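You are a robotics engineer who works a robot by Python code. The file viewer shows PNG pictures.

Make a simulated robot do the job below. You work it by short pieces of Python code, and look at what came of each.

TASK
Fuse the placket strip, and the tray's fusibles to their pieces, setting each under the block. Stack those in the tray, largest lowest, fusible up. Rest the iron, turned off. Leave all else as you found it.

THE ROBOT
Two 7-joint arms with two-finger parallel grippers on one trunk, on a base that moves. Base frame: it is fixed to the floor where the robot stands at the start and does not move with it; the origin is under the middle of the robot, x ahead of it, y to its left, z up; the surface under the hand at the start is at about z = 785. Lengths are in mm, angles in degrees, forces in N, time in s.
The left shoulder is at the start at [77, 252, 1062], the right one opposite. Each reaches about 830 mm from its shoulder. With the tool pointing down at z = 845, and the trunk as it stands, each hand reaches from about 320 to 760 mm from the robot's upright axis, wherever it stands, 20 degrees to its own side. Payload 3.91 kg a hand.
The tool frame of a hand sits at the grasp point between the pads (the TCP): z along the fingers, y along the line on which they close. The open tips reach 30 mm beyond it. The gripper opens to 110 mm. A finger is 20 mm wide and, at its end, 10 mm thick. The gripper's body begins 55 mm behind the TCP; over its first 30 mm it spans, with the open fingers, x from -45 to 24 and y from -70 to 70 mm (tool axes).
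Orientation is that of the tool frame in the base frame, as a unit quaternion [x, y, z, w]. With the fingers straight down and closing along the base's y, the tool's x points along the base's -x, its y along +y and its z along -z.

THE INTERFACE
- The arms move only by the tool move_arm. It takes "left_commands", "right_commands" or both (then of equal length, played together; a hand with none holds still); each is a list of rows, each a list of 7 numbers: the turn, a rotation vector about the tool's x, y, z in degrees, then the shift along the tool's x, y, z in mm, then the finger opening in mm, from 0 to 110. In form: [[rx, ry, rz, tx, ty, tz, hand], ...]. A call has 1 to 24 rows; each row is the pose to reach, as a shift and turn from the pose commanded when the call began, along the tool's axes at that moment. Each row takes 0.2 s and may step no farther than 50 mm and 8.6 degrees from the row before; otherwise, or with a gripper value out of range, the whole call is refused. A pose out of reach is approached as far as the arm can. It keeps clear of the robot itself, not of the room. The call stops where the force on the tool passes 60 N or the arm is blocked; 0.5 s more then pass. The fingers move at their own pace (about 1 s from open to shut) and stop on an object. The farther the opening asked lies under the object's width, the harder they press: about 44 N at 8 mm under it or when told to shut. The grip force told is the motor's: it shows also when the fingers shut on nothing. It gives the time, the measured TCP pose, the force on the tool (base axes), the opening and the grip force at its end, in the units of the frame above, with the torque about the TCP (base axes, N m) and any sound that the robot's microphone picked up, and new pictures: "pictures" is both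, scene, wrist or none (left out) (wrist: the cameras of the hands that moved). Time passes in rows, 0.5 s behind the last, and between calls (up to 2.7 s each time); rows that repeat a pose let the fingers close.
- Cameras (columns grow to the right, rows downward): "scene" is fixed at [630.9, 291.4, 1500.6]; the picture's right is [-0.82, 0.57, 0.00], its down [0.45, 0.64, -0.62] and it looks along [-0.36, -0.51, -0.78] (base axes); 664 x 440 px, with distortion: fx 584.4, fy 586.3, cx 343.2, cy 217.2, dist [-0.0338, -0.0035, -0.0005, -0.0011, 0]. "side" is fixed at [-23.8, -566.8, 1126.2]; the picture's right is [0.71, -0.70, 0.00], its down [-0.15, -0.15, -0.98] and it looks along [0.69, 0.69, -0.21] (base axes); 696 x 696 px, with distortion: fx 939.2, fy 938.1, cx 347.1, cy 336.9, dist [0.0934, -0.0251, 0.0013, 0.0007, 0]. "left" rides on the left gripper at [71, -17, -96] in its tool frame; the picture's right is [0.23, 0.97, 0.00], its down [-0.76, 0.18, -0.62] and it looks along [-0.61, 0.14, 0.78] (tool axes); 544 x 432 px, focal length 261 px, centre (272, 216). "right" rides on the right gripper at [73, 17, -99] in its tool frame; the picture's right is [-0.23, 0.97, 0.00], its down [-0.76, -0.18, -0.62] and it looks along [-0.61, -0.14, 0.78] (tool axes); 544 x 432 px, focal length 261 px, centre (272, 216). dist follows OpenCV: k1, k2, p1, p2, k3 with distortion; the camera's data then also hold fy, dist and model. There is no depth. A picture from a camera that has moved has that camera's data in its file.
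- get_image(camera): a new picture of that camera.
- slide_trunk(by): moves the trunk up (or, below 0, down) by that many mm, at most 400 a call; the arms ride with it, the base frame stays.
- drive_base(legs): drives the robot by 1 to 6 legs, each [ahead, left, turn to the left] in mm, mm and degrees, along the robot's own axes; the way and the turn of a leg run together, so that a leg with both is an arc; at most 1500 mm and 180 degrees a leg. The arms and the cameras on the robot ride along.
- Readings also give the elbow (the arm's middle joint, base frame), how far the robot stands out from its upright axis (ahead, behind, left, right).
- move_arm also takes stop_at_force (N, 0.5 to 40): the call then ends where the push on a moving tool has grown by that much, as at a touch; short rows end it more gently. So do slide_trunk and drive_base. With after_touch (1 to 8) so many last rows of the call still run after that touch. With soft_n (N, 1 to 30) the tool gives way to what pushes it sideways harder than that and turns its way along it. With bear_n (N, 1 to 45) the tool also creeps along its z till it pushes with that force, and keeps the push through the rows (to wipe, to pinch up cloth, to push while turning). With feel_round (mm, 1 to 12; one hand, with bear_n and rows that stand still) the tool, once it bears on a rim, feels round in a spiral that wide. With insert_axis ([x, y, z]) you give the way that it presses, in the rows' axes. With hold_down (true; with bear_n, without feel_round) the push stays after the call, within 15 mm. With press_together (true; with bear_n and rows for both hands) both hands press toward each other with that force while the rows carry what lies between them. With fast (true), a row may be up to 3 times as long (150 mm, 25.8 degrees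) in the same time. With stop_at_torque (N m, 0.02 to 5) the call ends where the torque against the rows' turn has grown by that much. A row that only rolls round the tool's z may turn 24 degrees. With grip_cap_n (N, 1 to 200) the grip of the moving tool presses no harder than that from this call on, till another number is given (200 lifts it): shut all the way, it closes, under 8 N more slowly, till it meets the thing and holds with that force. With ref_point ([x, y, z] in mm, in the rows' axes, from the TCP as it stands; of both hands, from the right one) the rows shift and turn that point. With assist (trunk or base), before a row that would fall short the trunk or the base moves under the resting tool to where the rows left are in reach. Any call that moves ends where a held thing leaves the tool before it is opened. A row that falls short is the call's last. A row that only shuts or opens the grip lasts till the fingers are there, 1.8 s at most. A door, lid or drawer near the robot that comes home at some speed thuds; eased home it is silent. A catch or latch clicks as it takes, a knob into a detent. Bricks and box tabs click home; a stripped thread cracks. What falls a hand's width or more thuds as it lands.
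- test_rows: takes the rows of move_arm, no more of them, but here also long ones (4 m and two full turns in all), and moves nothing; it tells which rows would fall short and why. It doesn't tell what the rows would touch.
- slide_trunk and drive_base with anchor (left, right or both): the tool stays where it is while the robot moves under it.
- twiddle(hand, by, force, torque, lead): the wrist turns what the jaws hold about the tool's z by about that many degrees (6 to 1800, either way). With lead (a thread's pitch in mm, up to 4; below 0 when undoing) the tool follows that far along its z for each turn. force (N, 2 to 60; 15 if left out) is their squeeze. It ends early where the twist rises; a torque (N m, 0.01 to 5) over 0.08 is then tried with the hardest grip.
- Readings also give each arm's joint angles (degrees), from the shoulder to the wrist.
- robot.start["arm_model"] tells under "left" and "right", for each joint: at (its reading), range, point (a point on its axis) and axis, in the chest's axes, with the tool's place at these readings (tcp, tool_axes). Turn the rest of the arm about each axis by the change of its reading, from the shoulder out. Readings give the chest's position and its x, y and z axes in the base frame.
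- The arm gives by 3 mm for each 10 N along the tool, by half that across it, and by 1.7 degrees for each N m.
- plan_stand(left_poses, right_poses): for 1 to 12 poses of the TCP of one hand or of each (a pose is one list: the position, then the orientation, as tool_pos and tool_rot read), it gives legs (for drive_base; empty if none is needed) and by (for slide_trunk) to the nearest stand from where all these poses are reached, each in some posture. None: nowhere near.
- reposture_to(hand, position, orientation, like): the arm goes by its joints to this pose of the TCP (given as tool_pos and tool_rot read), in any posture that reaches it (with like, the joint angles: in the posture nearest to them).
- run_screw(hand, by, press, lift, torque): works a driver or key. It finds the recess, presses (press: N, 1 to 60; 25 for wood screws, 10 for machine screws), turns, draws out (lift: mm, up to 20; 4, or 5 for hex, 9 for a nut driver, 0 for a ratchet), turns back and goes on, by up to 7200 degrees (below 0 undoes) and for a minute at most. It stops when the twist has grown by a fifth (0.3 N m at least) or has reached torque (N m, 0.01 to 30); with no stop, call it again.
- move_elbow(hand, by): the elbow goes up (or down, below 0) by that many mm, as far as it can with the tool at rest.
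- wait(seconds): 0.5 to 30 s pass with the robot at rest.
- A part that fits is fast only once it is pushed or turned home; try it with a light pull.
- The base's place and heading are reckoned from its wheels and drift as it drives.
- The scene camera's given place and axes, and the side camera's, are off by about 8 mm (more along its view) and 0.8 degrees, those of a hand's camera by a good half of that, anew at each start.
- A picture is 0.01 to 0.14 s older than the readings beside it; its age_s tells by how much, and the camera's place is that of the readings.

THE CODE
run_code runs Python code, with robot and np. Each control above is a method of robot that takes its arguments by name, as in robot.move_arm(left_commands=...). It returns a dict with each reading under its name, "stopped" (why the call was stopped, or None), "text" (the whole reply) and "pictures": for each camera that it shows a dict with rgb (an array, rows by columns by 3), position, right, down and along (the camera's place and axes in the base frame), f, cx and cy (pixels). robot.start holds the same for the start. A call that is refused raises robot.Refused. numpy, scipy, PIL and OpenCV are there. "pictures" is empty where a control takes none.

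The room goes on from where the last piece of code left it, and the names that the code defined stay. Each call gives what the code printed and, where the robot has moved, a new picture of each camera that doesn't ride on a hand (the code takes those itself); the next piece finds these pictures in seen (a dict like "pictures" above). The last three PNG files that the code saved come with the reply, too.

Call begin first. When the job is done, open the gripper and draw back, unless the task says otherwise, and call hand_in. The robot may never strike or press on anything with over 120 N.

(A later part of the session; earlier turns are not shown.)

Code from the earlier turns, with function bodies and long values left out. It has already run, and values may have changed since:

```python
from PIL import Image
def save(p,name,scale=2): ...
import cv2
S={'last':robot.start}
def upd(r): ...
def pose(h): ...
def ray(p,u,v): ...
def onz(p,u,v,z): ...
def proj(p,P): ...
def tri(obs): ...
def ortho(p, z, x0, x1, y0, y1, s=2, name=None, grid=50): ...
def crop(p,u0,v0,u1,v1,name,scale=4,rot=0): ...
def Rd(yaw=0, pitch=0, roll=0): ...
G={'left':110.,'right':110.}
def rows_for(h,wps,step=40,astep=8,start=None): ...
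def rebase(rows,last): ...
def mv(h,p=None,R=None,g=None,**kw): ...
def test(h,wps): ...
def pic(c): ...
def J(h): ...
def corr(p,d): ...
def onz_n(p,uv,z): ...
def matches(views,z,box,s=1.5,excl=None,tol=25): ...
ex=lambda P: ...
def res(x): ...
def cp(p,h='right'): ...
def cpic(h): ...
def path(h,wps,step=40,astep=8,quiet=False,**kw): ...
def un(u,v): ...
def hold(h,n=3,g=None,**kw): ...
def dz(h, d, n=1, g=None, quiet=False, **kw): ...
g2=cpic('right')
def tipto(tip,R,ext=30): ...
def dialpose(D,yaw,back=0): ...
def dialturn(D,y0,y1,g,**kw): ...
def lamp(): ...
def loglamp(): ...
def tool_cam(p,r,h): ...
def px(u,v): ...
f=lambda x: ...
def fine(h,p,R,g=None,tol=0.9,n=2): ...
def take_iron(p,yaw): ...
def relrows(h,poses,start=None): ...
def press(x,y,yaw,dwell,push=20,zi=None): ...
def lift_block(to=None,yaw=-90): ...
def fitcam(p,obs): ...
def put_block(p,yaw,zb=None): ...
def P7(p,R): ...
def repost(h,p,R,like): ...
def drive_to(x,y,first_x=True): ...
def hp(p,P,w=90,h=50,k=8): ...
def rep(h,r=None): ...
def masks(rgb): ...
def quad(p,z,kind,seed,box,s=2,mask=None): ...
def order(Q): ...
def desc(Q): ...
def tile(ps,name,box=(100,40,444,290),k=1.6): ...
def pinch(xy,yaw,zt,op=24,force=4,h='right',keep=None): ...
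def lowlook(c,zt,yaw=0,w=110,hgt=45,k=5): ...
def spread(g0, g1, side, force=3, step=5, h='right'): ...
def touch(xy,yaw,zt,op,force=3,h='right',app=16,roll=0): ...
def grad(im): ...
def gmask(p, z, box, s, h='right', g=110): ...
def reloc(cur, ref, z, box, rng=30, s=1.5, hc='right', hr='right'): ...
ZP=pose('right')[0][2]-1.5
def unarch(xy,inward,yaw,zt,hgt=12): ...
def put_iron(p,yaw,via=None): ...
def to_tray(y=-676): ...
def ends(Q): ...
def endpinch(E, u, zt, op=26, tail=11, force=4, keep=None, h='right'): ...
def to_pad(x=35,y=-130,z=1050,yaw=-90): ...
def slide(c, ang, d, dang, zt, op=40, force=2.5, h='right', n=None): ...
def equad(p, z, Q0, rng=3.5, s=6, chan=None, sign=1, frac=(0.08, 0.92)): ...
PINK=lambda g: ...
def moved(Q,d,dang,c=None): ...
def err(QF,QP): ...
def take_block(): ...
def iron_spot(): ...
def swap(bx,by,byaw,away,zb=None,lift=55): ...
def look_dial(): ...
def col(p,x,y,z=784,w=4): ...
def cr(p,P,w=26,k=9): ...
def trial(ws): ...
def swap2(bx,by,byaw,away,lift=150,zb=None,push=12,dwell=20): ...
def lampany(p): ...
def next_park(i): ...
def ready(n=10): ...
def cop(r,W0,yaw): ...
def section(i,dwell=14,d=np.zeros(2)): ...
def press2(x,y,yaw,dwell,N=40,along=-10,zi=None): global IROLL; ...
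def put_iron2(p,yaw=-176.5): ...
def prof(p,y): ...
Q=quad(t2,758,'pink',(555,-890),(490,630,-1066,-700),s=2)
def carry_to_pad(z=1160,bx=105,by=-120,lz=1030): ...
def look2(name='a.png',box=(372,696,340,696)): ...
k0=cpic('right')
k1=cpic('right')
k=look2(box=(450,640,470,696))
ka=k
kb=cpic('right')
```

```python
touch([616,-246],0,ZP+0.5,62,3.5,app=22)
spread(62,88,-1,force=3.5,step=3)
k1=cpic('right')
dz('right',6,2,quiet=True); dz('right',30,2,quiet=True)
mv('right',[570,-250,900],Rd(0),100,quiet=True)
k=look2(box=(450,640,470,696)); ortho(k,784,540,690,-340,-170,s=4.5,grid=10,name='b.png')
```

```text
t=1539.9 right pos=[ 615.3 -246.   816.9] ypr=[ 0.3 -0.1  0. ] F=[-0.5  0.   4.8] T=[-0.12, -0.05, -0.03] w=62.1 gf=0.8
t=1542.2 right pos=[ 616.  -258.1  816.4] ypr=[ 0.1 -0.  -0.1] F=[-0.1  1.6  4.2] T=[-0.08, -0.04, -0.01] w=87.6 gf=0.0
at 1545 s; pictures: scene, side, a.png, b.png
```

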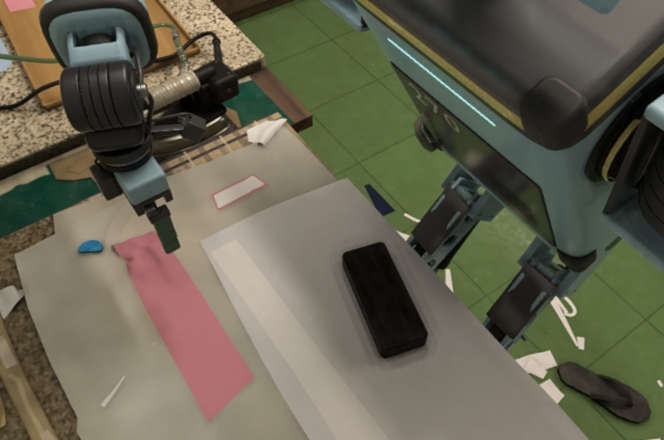

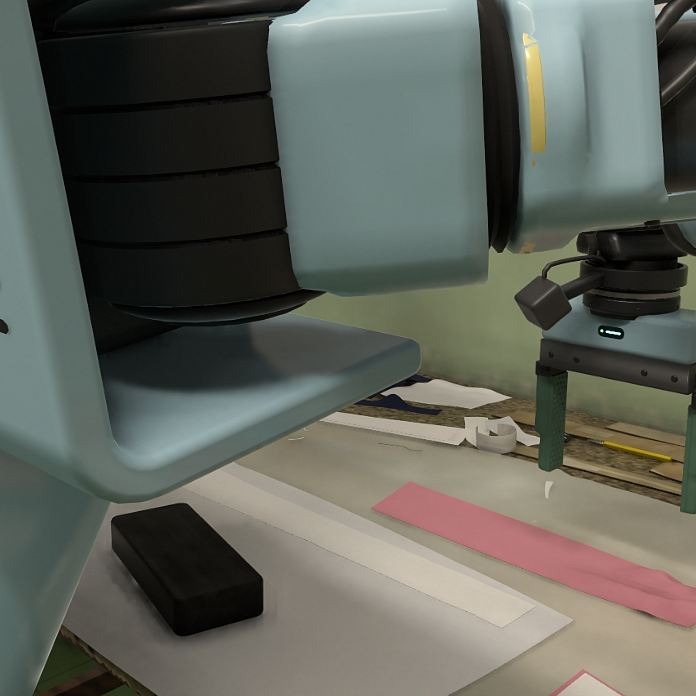

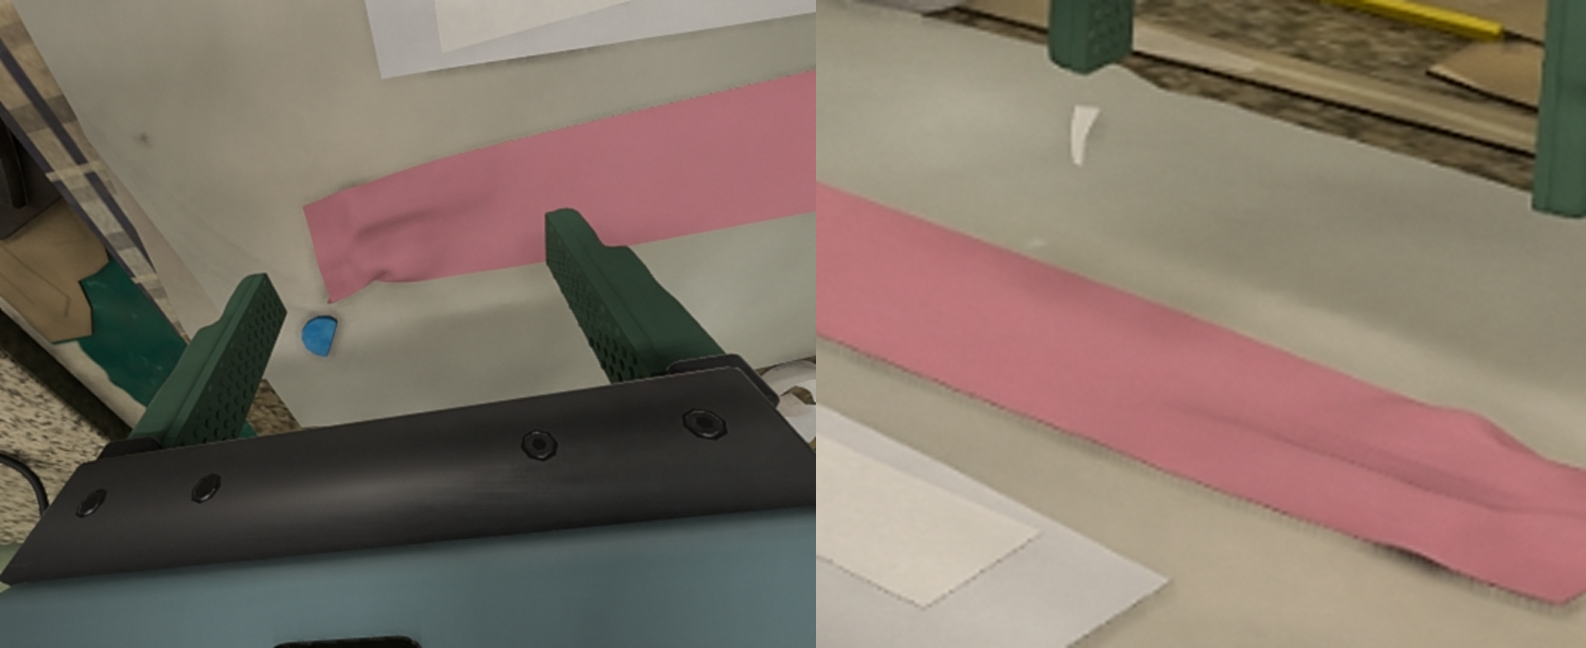

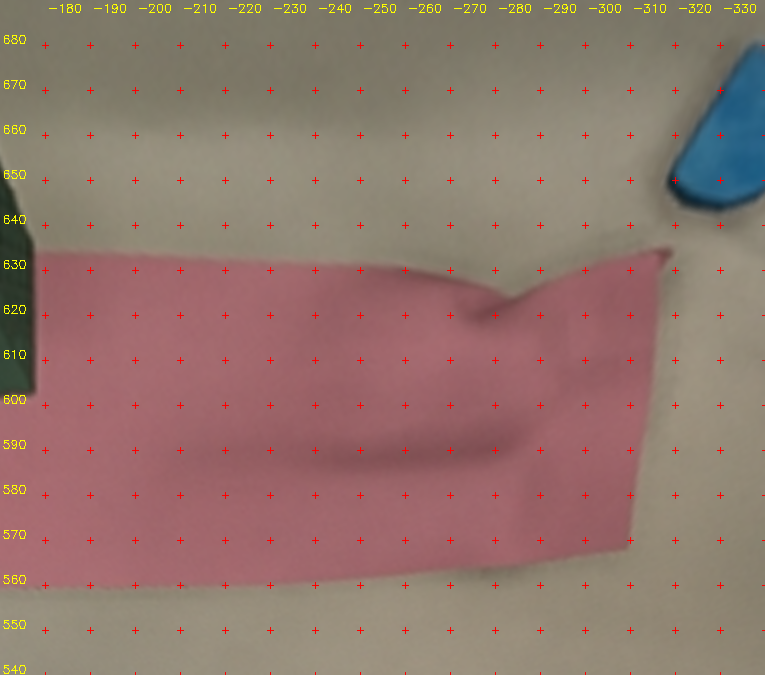

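```python
touch([594,-280],-90,ZP+0.5,30,3.5,app=16)
spread(30,43,0,force=3.5,step=2.5)
dz('right',6,2,quiet=True); dz('right',30,2,quiet=True)
mv('right',[540,-150,1000],Rd(0),110,quiet=True); k=cpic('right')
Q=quad(k,784,'pink',(600,-150),(545,680,-330,60),s=2); print(Q,desc(Q))
slide([597,-75],90,[3,42],0,ZP+0.5,op=60,n=12)
mv('right',[570,-215,900],Rd(0),100,quiet=True)
k=look2(box=(450,640,440,696)); ortho(k,784,540,690,-310,-140,s=4.5,grid=10,name='b.png')
```

```text
t=1551.3 right pos=[ 593.2 -279.1  816.5] ypr=[-90.2   0.3   0.2] F=[0.8 0.2 4.6] T=[-0.01, -0.02, 0.03] w=30.2 gf=0.1
t=1558.7 right pos=[ 592.8 -279.   816.6] ypr=[-90.3   0.2   0.1] F=[-1.5 -0.5  2.8] T=[-0.02, -0.09, -0.03] w=42.5 gf=0.0
Traceback (most recent call last):
  File "code138", line 5, in <module>
    Q=quad(k,784,'pink',(600,-150),(545,680,-330,60),s=2); print(Q,desc(Q))
  File "code53", line 34, in quad
    (a,t),(b,u)=lines[i-1],lines[i]; k_=np.linalg.solve(np.array([t,-u]).T,b-a); q=a+k_[0]*t; Q.append([x1-q[1]/s,y1-q[0]/s])
                                        ~~~~~~~~~~~~~~~^^^^^^^^^^^^^^^^^^^^^^^^
numpy.linalg.LinAlgError: Singular matrix
at 1563 s; pictures: scene, side
```

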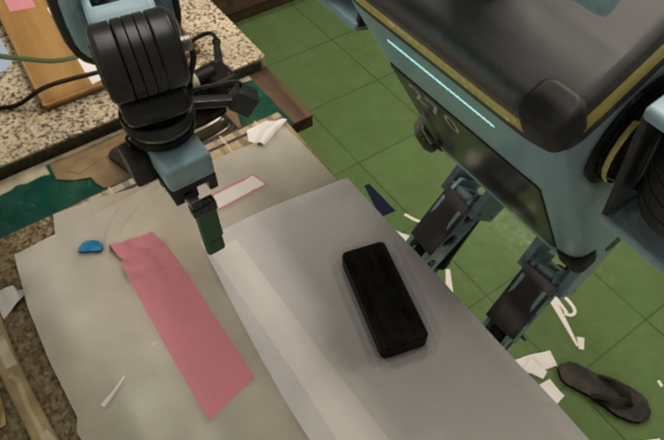

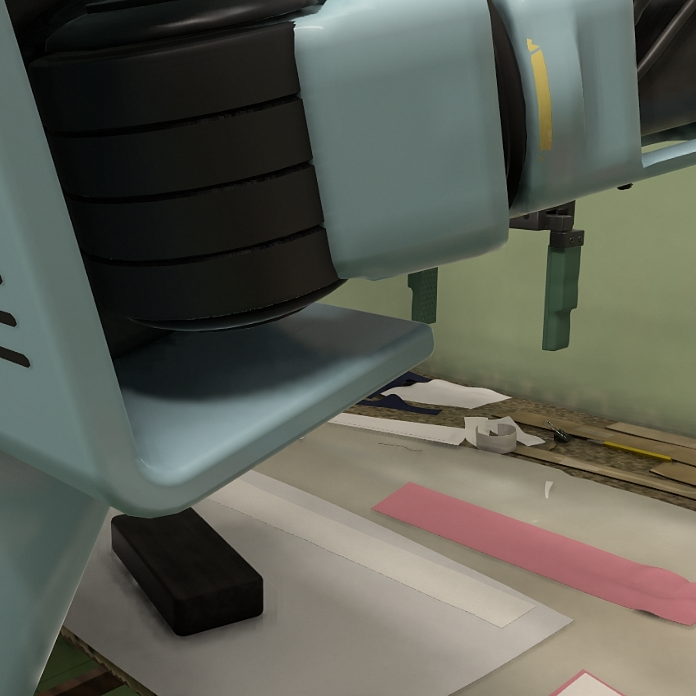

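```python
slide([598,-75],90,[3,42],0,ZP+0.5,op=60,n=12)
mv('right',[610,-125,1010],Rd(0),110,quiet=True); kk=cpic('right')
ortho(kk,784,520,690,-320,90,s=3,grid=20,name='c.png')
mv('right',[570,-215,900],Rd(0),100,quiet=True)
k=look2(box=(450,640,440,696)); ortho(k,784,540,690,-310,-140,s=4.5,grid=10,name='b.png')
```

```text
t=1568.0 right pos=[598.5 -74.5 816. ] ypr=[ 0.5 -0.1  0.1] F=[-0.4  1.   2.3] T=[-0.06, 0.01, 0.0] w=60.3 gf=0.2
t=1570.9 right pos=[602.  -32.8 816.2] ypr=[ 0.5 -0.1  0.1] F=[ 0.2 -1.1  3.5] T=[-0.14, 0.0, 0.0] w=60.3 gf=1.0
at 1575 s; pictures: scene, side, c.png, a.png, b.png
```

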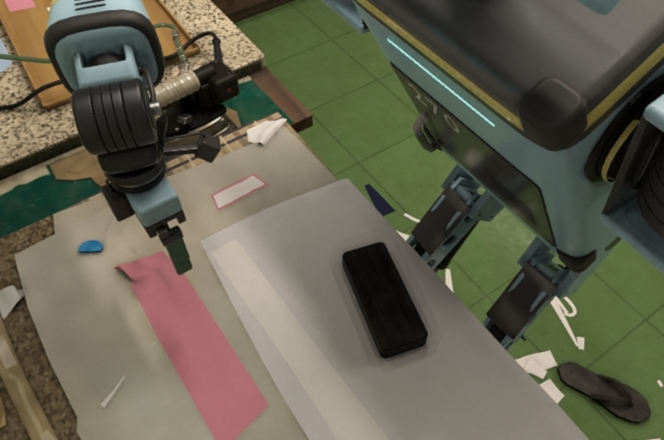

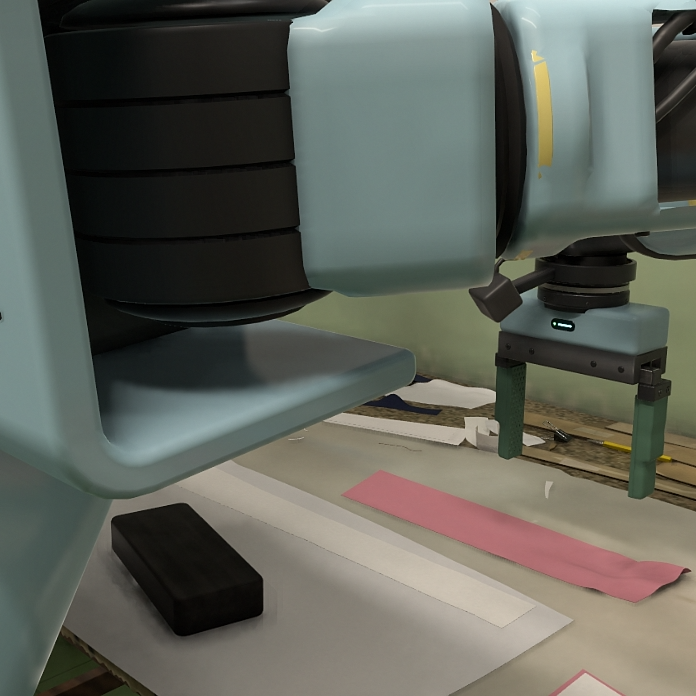

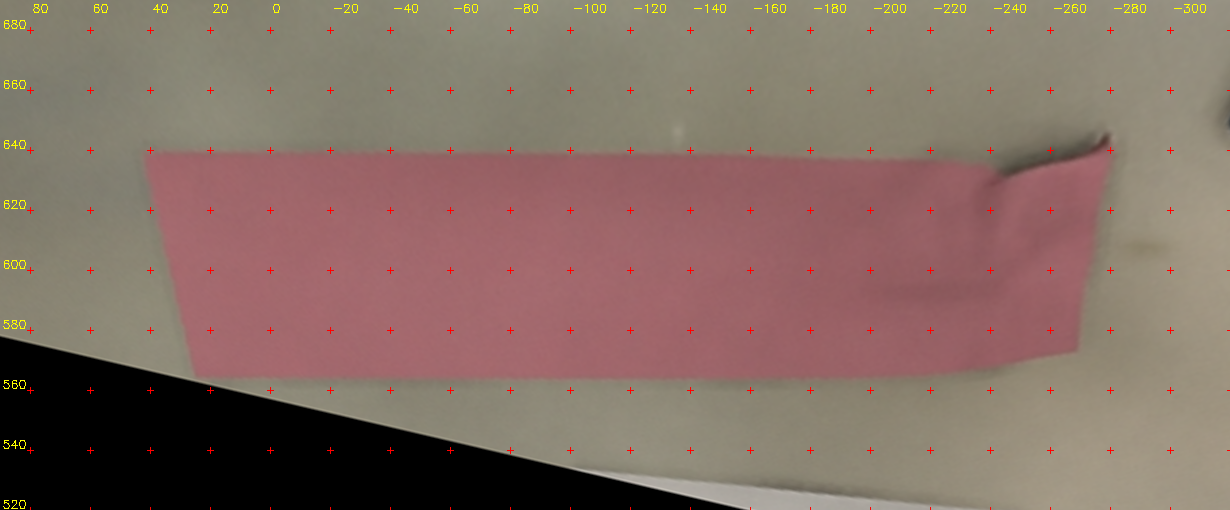

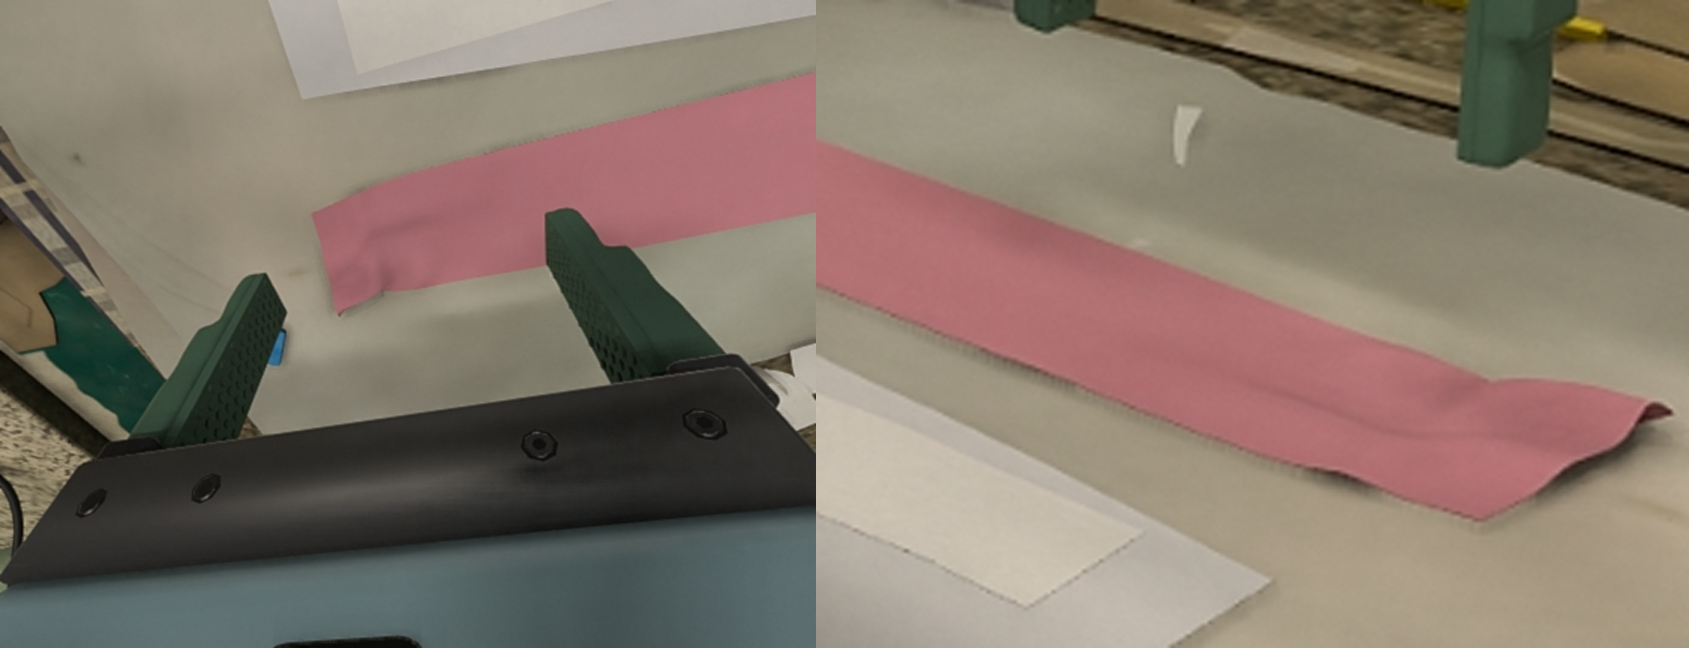

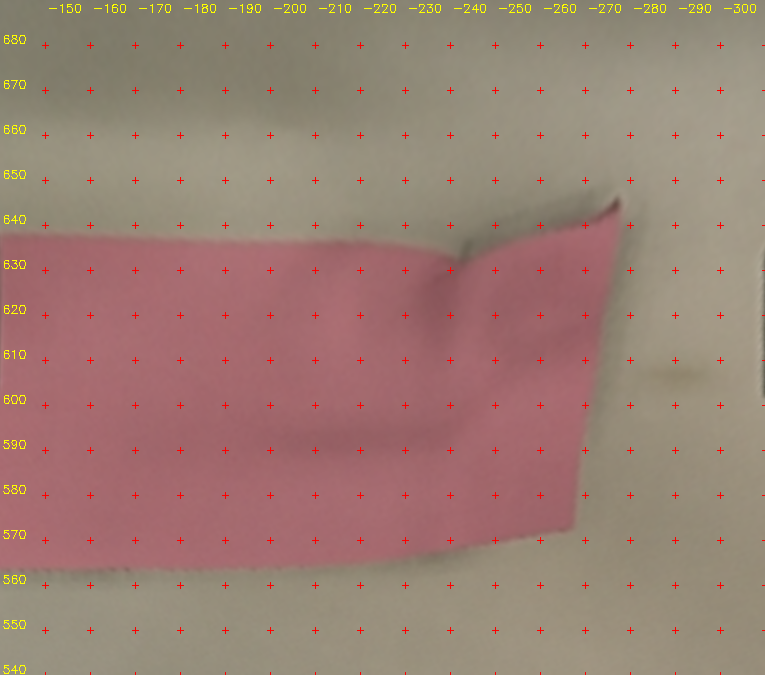

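```python
touch([626,-234],0,ZP+0.5,42,4,app=14)
spread(42,56,+1,force=4,step=2.5)
hold('right',5,56)
dz('right',6,2,quiet=True); dz('right',30,2,quiet=True)
im=lowlook([620,-265],ZP,yaw=-170,w=110,hgt=50,k=5)
Image.fromarray(im).save('c.png')
mv('right',[570,-215,900],Rd(0),100,quiet=True)
k=look2(box=(500,640,520,696)); ortho(k,784,540,690,-310,-140,s=4.5,grid=10,name='b.png')
```

```text
t=1580.1 right pos=[ 625.8 -233.5  815.5] ypr=[ 0.  -0.1  0. ] F=[-1.   0.3  5. ] T=[-0.12, -0.04, -0.03] w=41.8 gf=0.0
t=1582.2 right pos=[ 626.5 -227.6  816. ] ypr=[-0.5  0.5 -0.1] F=[0.  0.2 4.5] T=[-0.07, -0.04, 0.0] w=55.7 gf=0.8
t=1583.3 right pos=[ 626.5 -227.6  816. ] ypr=[-0.5  0.5 -0.1] F=[-0.2 -0.2  4.4] T=[-0.09, 0.01, -0.03] w=55.7 gf=0.8
at 1597 s; pictures: scene, side, c.png, a.png, b.png
```

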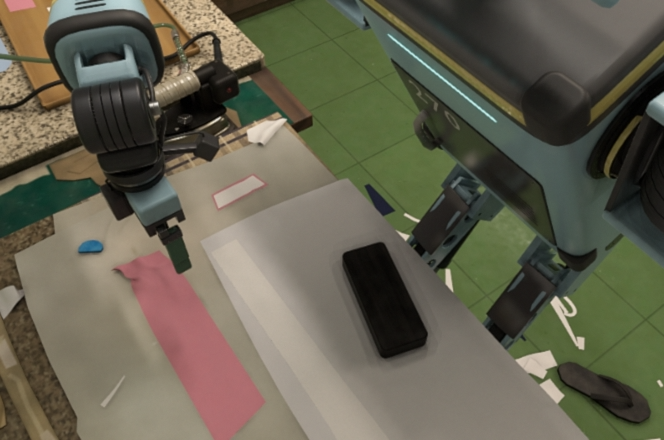

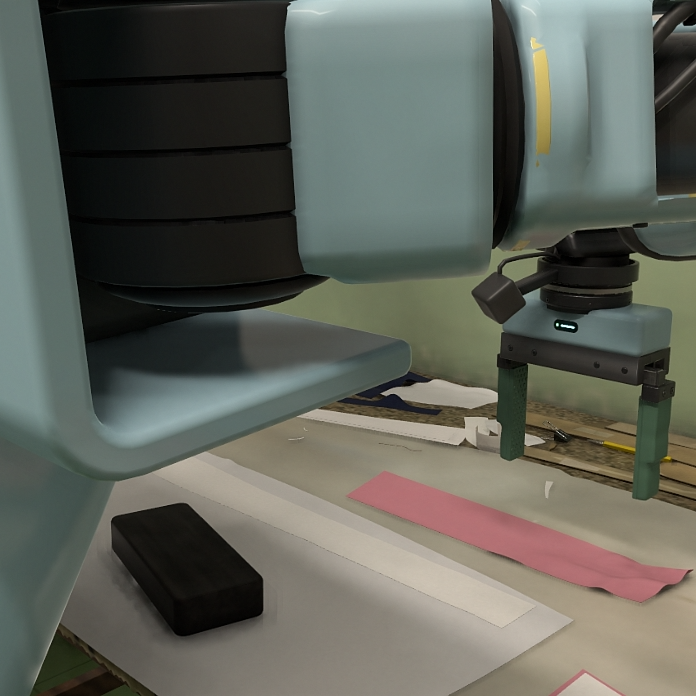

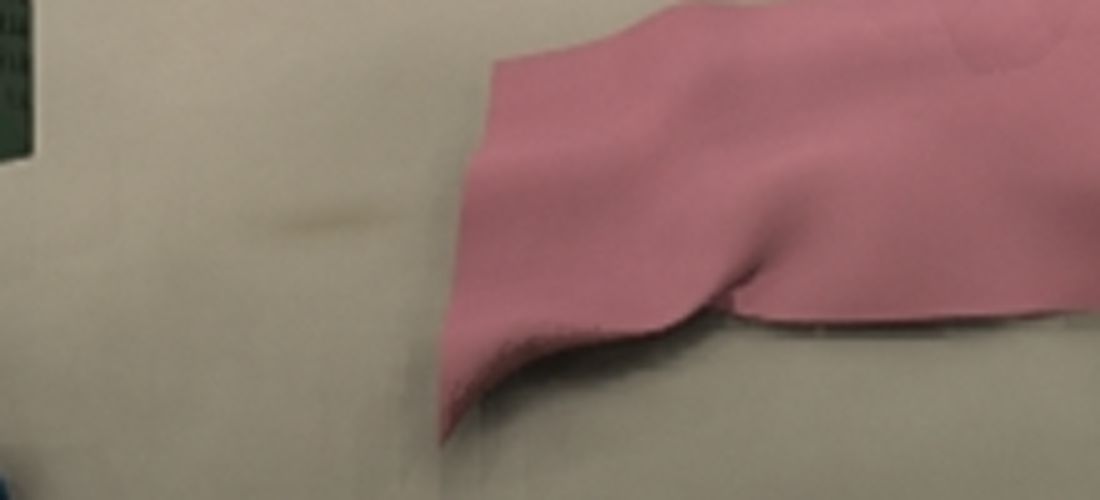

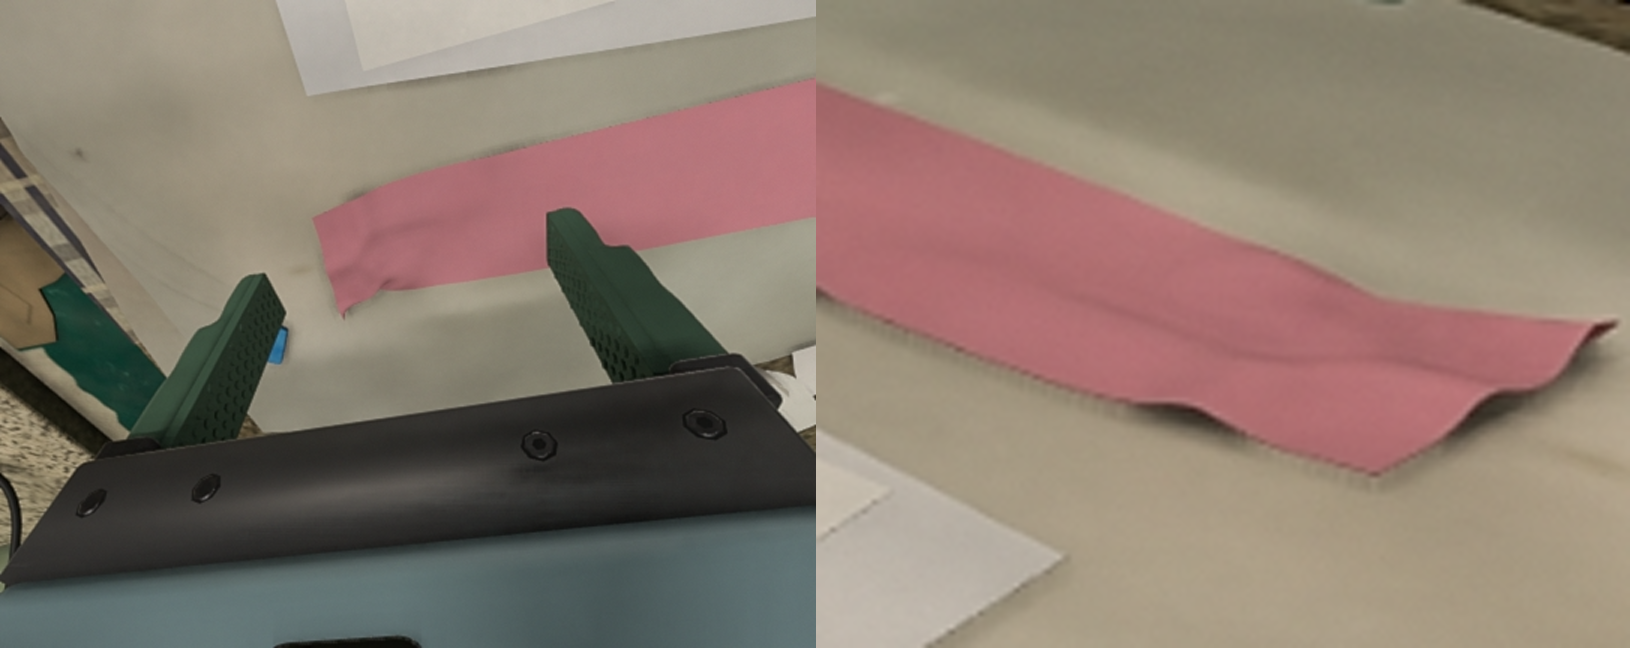

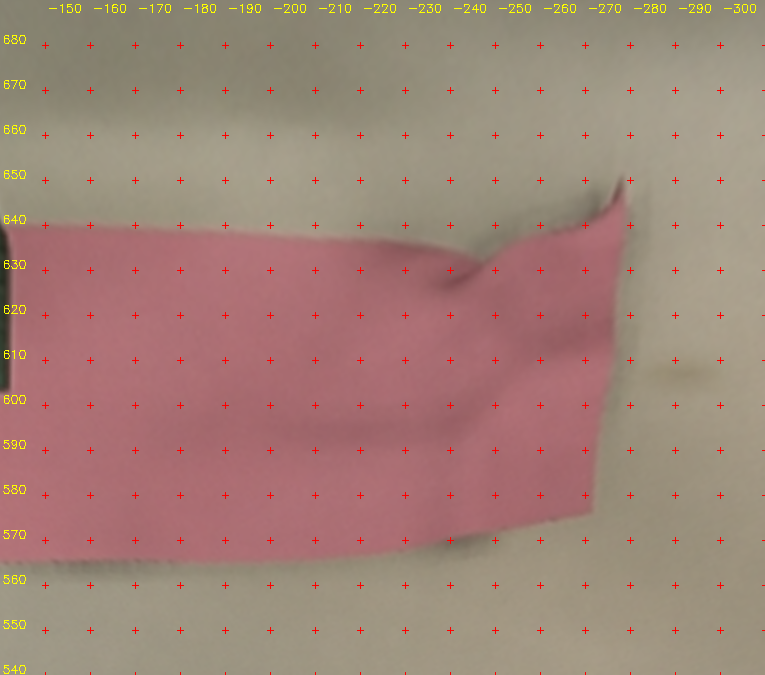

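```python
def split(r,h='right'):
    F=np.array(r[h+'_wrist_force']); T=np.array(r[h+'_wrist_torque']); e=pose(h)[1].apply([0,1,0])
    c=np.array([(-T[1]-0.03*F[0]),(T[0]-0.03*F[1])])/max(F[2],1)*1000
    return float(c@e[:2])/(G[h]/2+5)
def balance(force,h='right',want=0.0,n=6,tol=0.35):
    op=G[h]; r=upd(robot.move_arm(**{h+'_commands':[[0,0,0,0,0,0,float(op)]]*4},bear_n=force)); log=[]
    for i in range(n):
        s=split(r,h); log.append(round(s,2))
        if abs(s-want)<tol: break
        R=pose(h)[1]; e=R.apply([0,1,0]); th=-np.clip(s-want,-1,1)*(0.35+0.1*force/4)*26/(op/2+5)**1
        w=R.inv().apply(np.cross([0,0,1],e)*th)
        r=upd(robot.move_arm(**{h+'_commands':[[float(w[0]),float(w[1]),0,0,0,0,float(op)]]*4},bear_n=force,ref_point=[0,0,30]))
    print('split',log,end=' '); rep(h,r); return r
touch([629,-238],0,ZP+0.5,30,8,app=14)
balance(12)
k0=cpic('right')
spread(30,46,+1,force=12,step=2)
print(split(S['last']))
k1=cpic('right')
dz('right',8,3,quiet=True); dz('right',30,2,quiet=True)
mv('right',[570,-215,900],Rd(0),100,quiet=True)
k=look2(box=(500,640,520,696)); ortho(k,784,540,690,-310,-140,s=4.5,grid=10,name='b.png')
Image.fromarray(np.hstack([k0['rgb'],k1['rgb']])).resize((1632,648),Image.LANCZOS).save('c.png')
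```

```text
t=1603.2 right pos=[ 628.5 -240.1  816.9] ypr=[-0.3  0.3 -0.2] F=[ 0.6 -2.7  8.2] T=[-0.17, -0.08, -0.01] w=20.8 gf=1.3
split [-0.77, 0.16] t=1605.3 right pos=[ 627.1 -238.2  816.2] ypr=[-0.3  0.2 -0.3] F=[-1.2 -0.9 11.6] T=[0.01, 0.04, 0.05] w=29.4 gf=0.0
t=1608.0 right pos=[ 629.5 -230.3  816. ] ypr=[-0.3  0.6 -0.3] F=[-0.4 -2.3 12.7] T=[0.17, 0.05, 0.0] w=44.7 gf=0.0
0.6714349443828811
at 1611 s; pictures: scene, side, a.png, b.png, c.png
```

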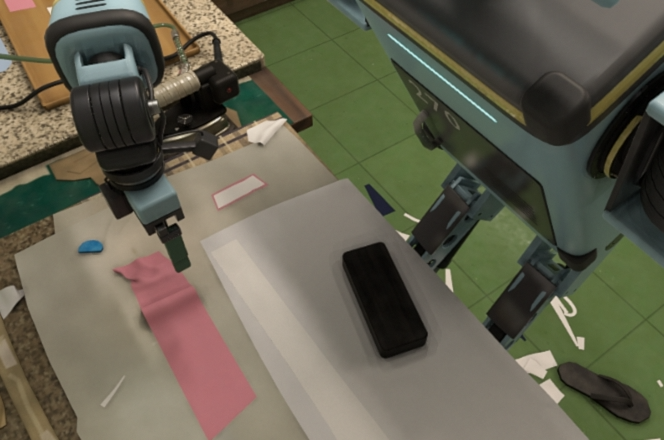

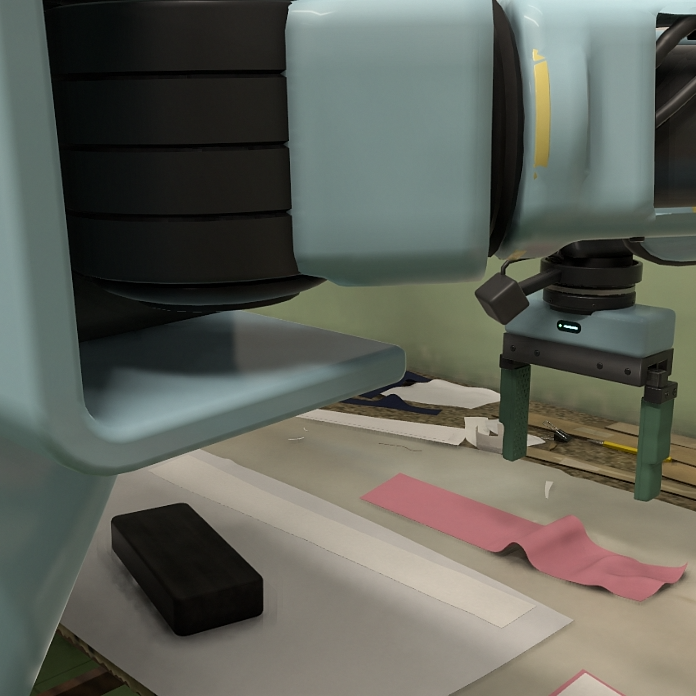

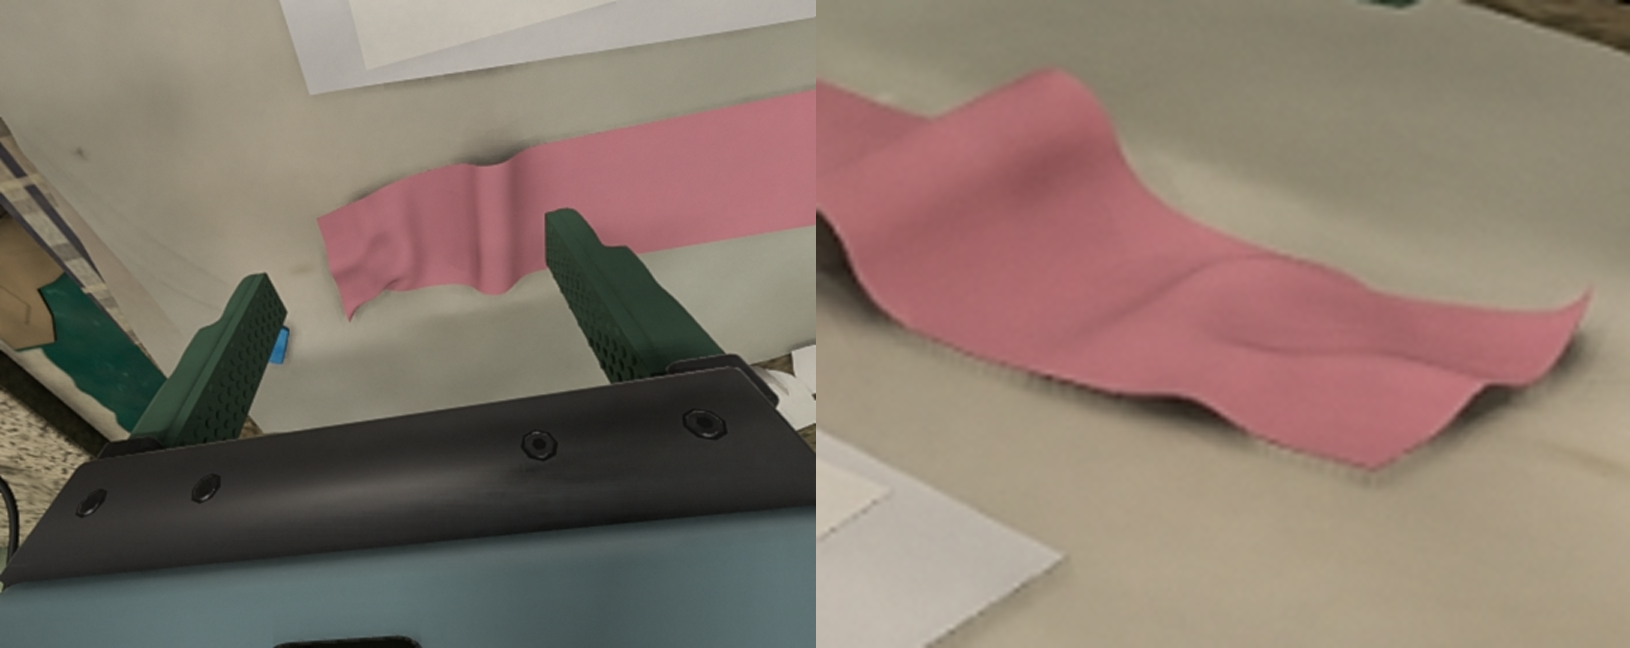

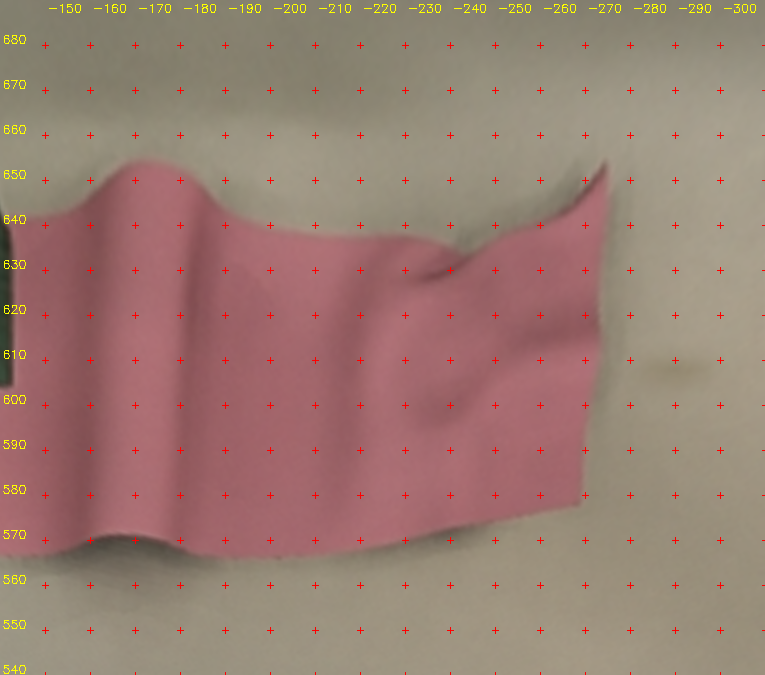

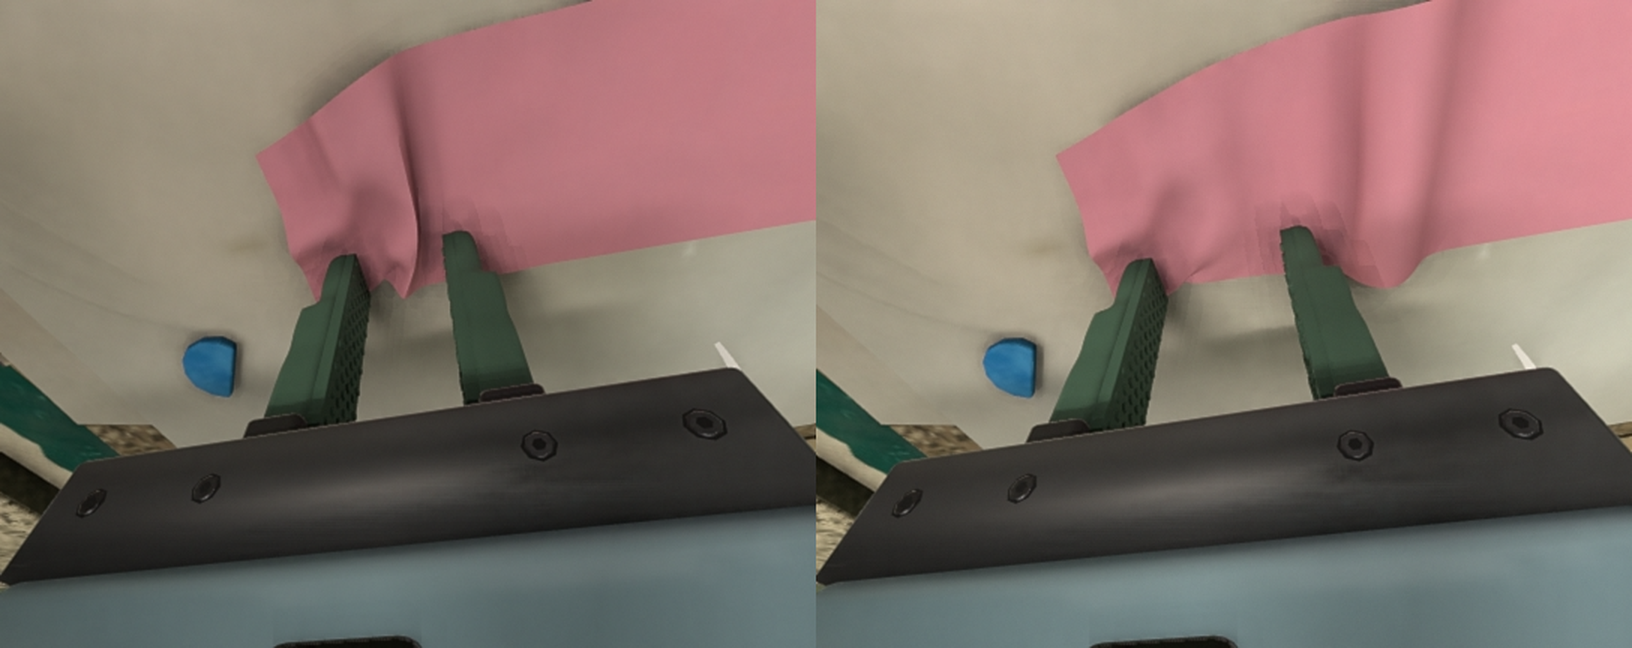

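```python
slide([603,-45],90,[0,24],0,ZP+0.5,op=50,n=10)
mv('right',[570,-205,900],Rd(0),100,quiet=True)
k=look2(box=(450,640,400,696)); ortho(k,784,540,690,-300,-130,s=4.5,grid=10,name='b.png')
im=lowlook([620,-245],ZP,yaw=-170,w=110,hgt=50,k=5)
Image.fromarray(im).save('c.png')
```

```text
t=1616.2 right pos=[601.6 -45.6 816.3] ypr=[ 0.1  0.1 -0.3] F=[-0.1 -0.4  3. ] T=[0.08, -0.01, 0.0] w=49.5 gf=0.1
t=1618.7 right pos=[602.3 -21.5 816.1] ypr=[ 0.1  0.1 -0.5] F=[-0.4 -1.6  2.3] T=[0.03, 0.0, 0.0] w=49.4 gf=0.0
at 1629 s; pictures: scene, side, a.png, b.png, c.png
```

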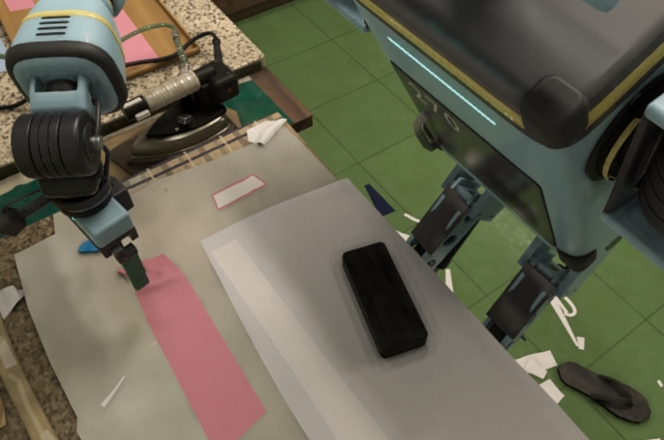

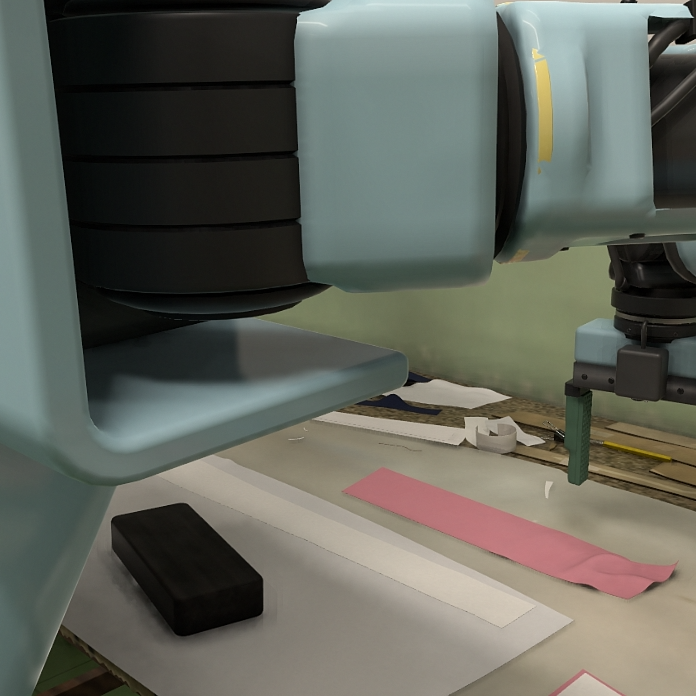

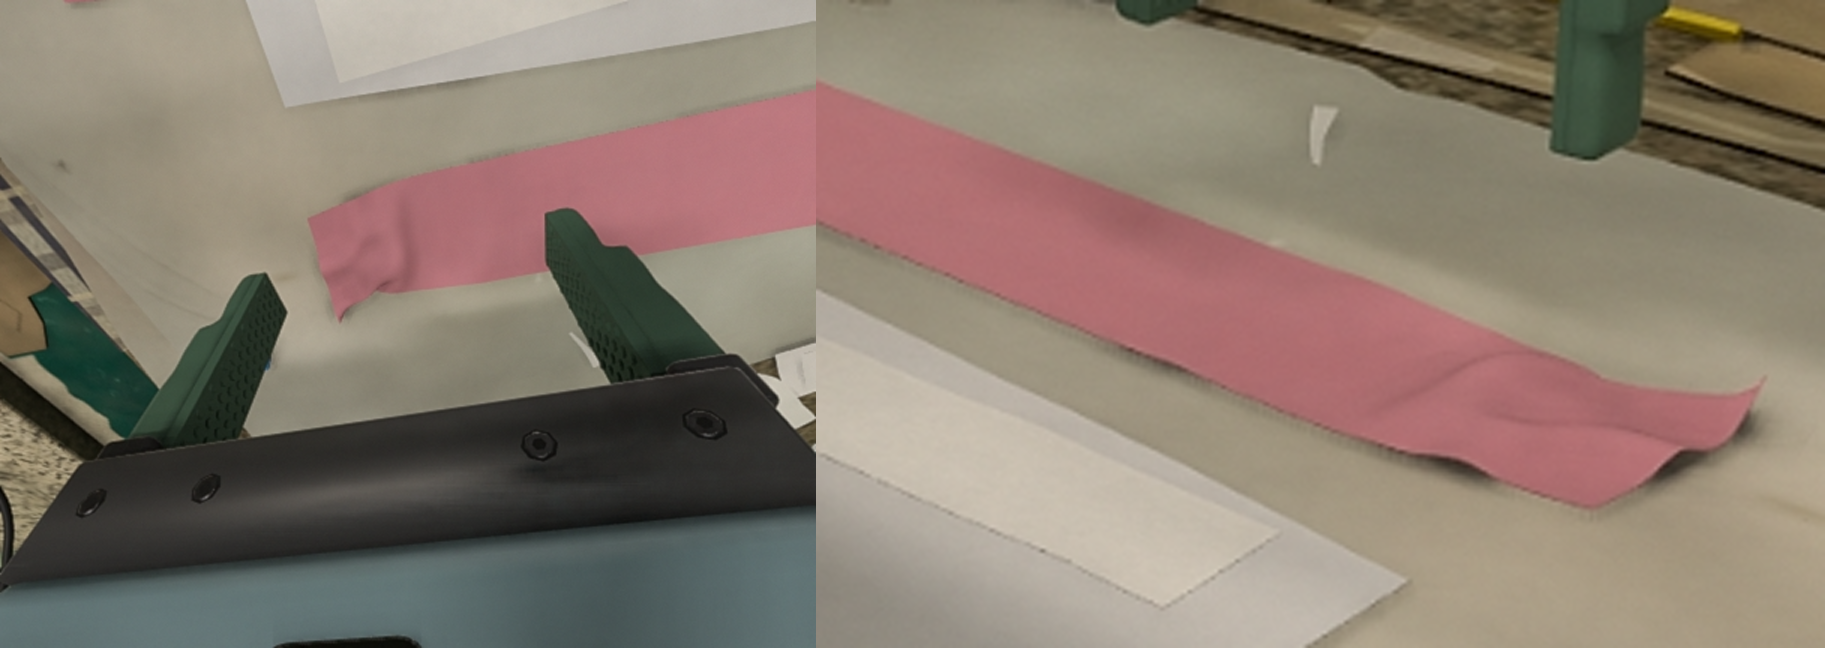

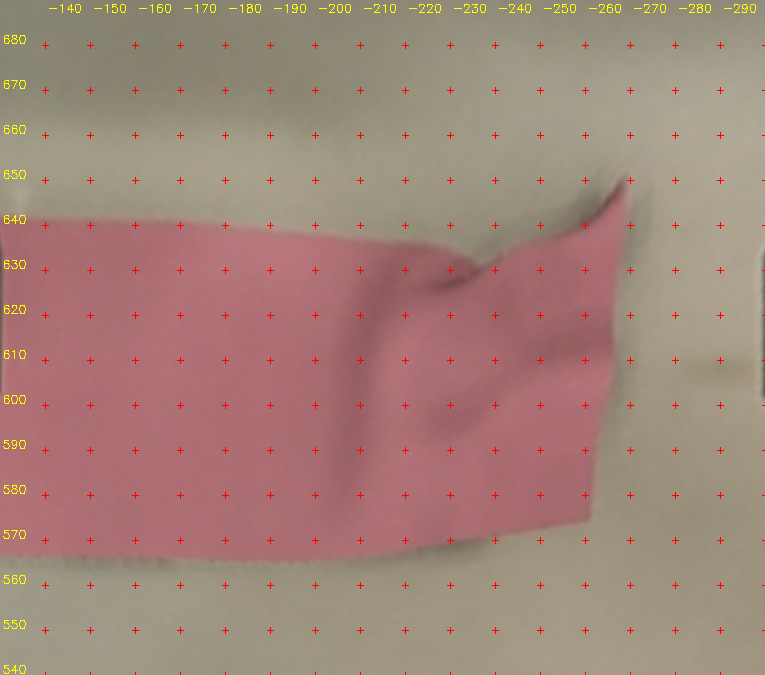

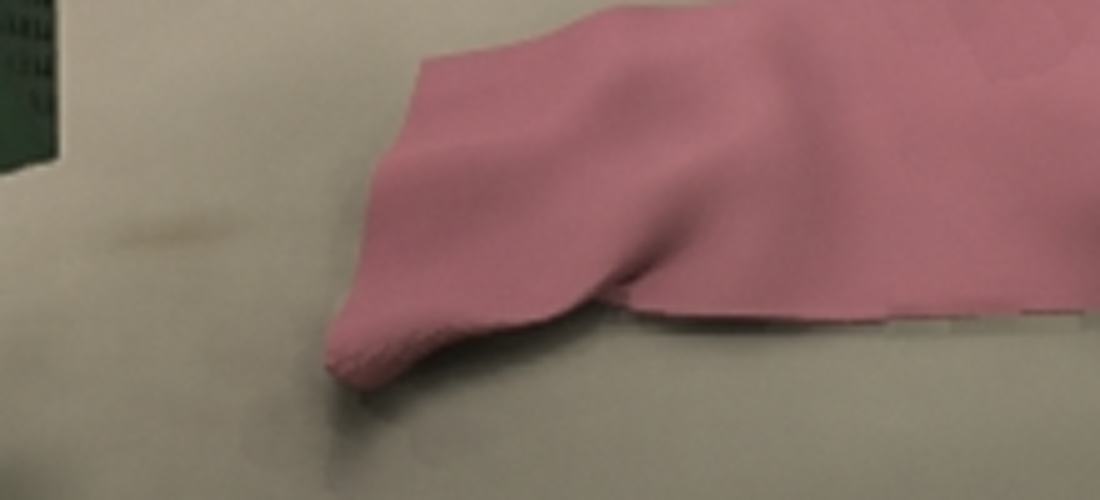

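```python
mv('right',[570,-280,1000],Rd(-100),60,quiet=True)
mv('left',[470,200,1010],Rd(-70),100,quiet=True)
drive_to(85,-150,first_x=True)
mv('right',[520,-270,950],Rd(-90),60,quiet=True); q=cpic('right')
print(reloc(q,g2,782,(440,535,-262,-180)))
OFF=reloc(q,g2,782,(440,535,-262,-180))[0]
Q4=equad(q,784,quad(q,784,'pink',(423,-306),(350,500,-350,-262),s=4),chan=PINK,rng=2); print(desc(Q4))
ortho(q,784,350,690,-380,-170,s=3,name='a.png')
ok=take_block(); print(ok)
mv('left',[420,-20,880],Rd(-40),quiet=True); mv('left',[425,-30,872],Rd(0),quiet=True); J('left')
c4=Q4.mean(0)
test('left',[([c4[0],c4[1],840],Rd(0)),([c4[0],c4[1],815],Rd(0))])
c=iron_spot(); mv('right',[c[0]+30,c[1]+60,1000],Rd(-140),58,quiet=True); mv('right',[c[0],c[1],960],Rd(-176.5),58,quiet=True); J('right')
test('right',[([c[0],c[1],1020],Rd(-176.5)),([540,-400,1030],Rd(-170)),([615,-235,1000],Rd(-170)),([615,-235,888],Rd(-170)),([615,-235,990],Rd(-170)),([c4[0]+12,c4[1],990],Rd(-180)),([c4[0]+12,c4[1],888],Rd(-180)),([c4[0]+12,c4[1],950],Rd(-180)),([c4[0]+42,c4[1]-280,1030],Rd(-180))])
```

```text
base [84.6, -150.4, -0.6] None
(array([2.7, 6. ]), 0.5104092955589294)
{'c': array([ 423.2, -302.5]), 'ang': -179.35, 'L': 93.5, 'l': 79.4, 'W': 35.6}
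t=1637.2 left pos=[404.3  57.7 969.9] ypr=[-88.4  -2.7   0.4] F=[-0.2 -0.3 -0.2] T=[0.04, 0.0, -0.01] w=99.5 gf=0.1
   >> left hand out of reach, approached as far as the arm can: row 3 (row 3: joint 4 at its end (1 is at the shoulder); short by 14.0 mm and 3.0 degrees)
block {'c': array([361.1,  -2. ]), 'ang': 75.32, 'L': 165.2, 'l': 164.8, 'W': 61.4}
t=1637.7 left pos=[402.8  55.6 964.8] ypr=[-89.   -2.2   0.1] F=[0.5 0.5 0.1] T=[0.01, 0.0, 0.0] w=91.1 gf=0.0
   >> left hand out of reach, approached as far as the arm can: row 1 (row 1: joint 4 at its end (1 is at the shoulder); short by 28.0 mm and 3.0 degrees)
t=1638.3 left pos=[403.   52.6 962.2] ypr=[-89.5  -2.3   0.3] F=[ 0.9 -0.2  0.5] T=[0.0, 0.01, -0.01] w=91.1 gf=0.2
   >> left hand out of reach, approached as far as the arm can: row 1 (row 1: joint 4 at its end (1 is at the shoulder); short by 27.0 mm and 3.0 degrees)
t=1639.0 left pos=[402.1  46.9 954.9] ypr=[-91.1  -2.5  -0.1] F=[-0.8  0.3 -0.2] T=[0.0, 0.0, -0.01] w=91.1 gf=0.1
   >> left hand out of reach, approached as far as the arm can: row 1 (row 1: joint 4 at its end (1 is at the shoulder); short by 22.0 mm and 3.0 degrees)
t=1639.9 left pos=[403.2  43.7 944.6] ypr=[-92.   -2.1  -0.5] F=[-0.1  0.4  0.8] T=[-0.02, 0.02, 0.01] w=91.1 gf=0.1
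   >> left hand out of reach, approached as far as the arm can: row 2 (row 2: joint 4 at its end (1 is at the shoulder); short by 10.0 mm and 1.0 degrees)
False
left [99.5, 37.0, -83.3, 134.2, 75.8, -97.0, 96.3] elbow [426.7, 279.7, 1030.9] chest [134.9, -147.7, 1128.9] base [84.6, -150.6, -0.6]
left hand would fall short: row 1 (row 1: the arm would meet the other arm; short by 55.0 mm and 0.0 degrees; another posture of the arm reaches the last pose; with assist the robot looks for a place from which the rows are in reach)
right [125.8, 86.2, -91.2, 136.2, -85.1, 94.1, 46.1] elbow [198.9, -731.8, 1126.7] chest [134.9, -147.6, 1128.9] base [84.6, -150.6, -0.6]
every row is in reach
at 1646 s; pictures: scene, side, a.png
```

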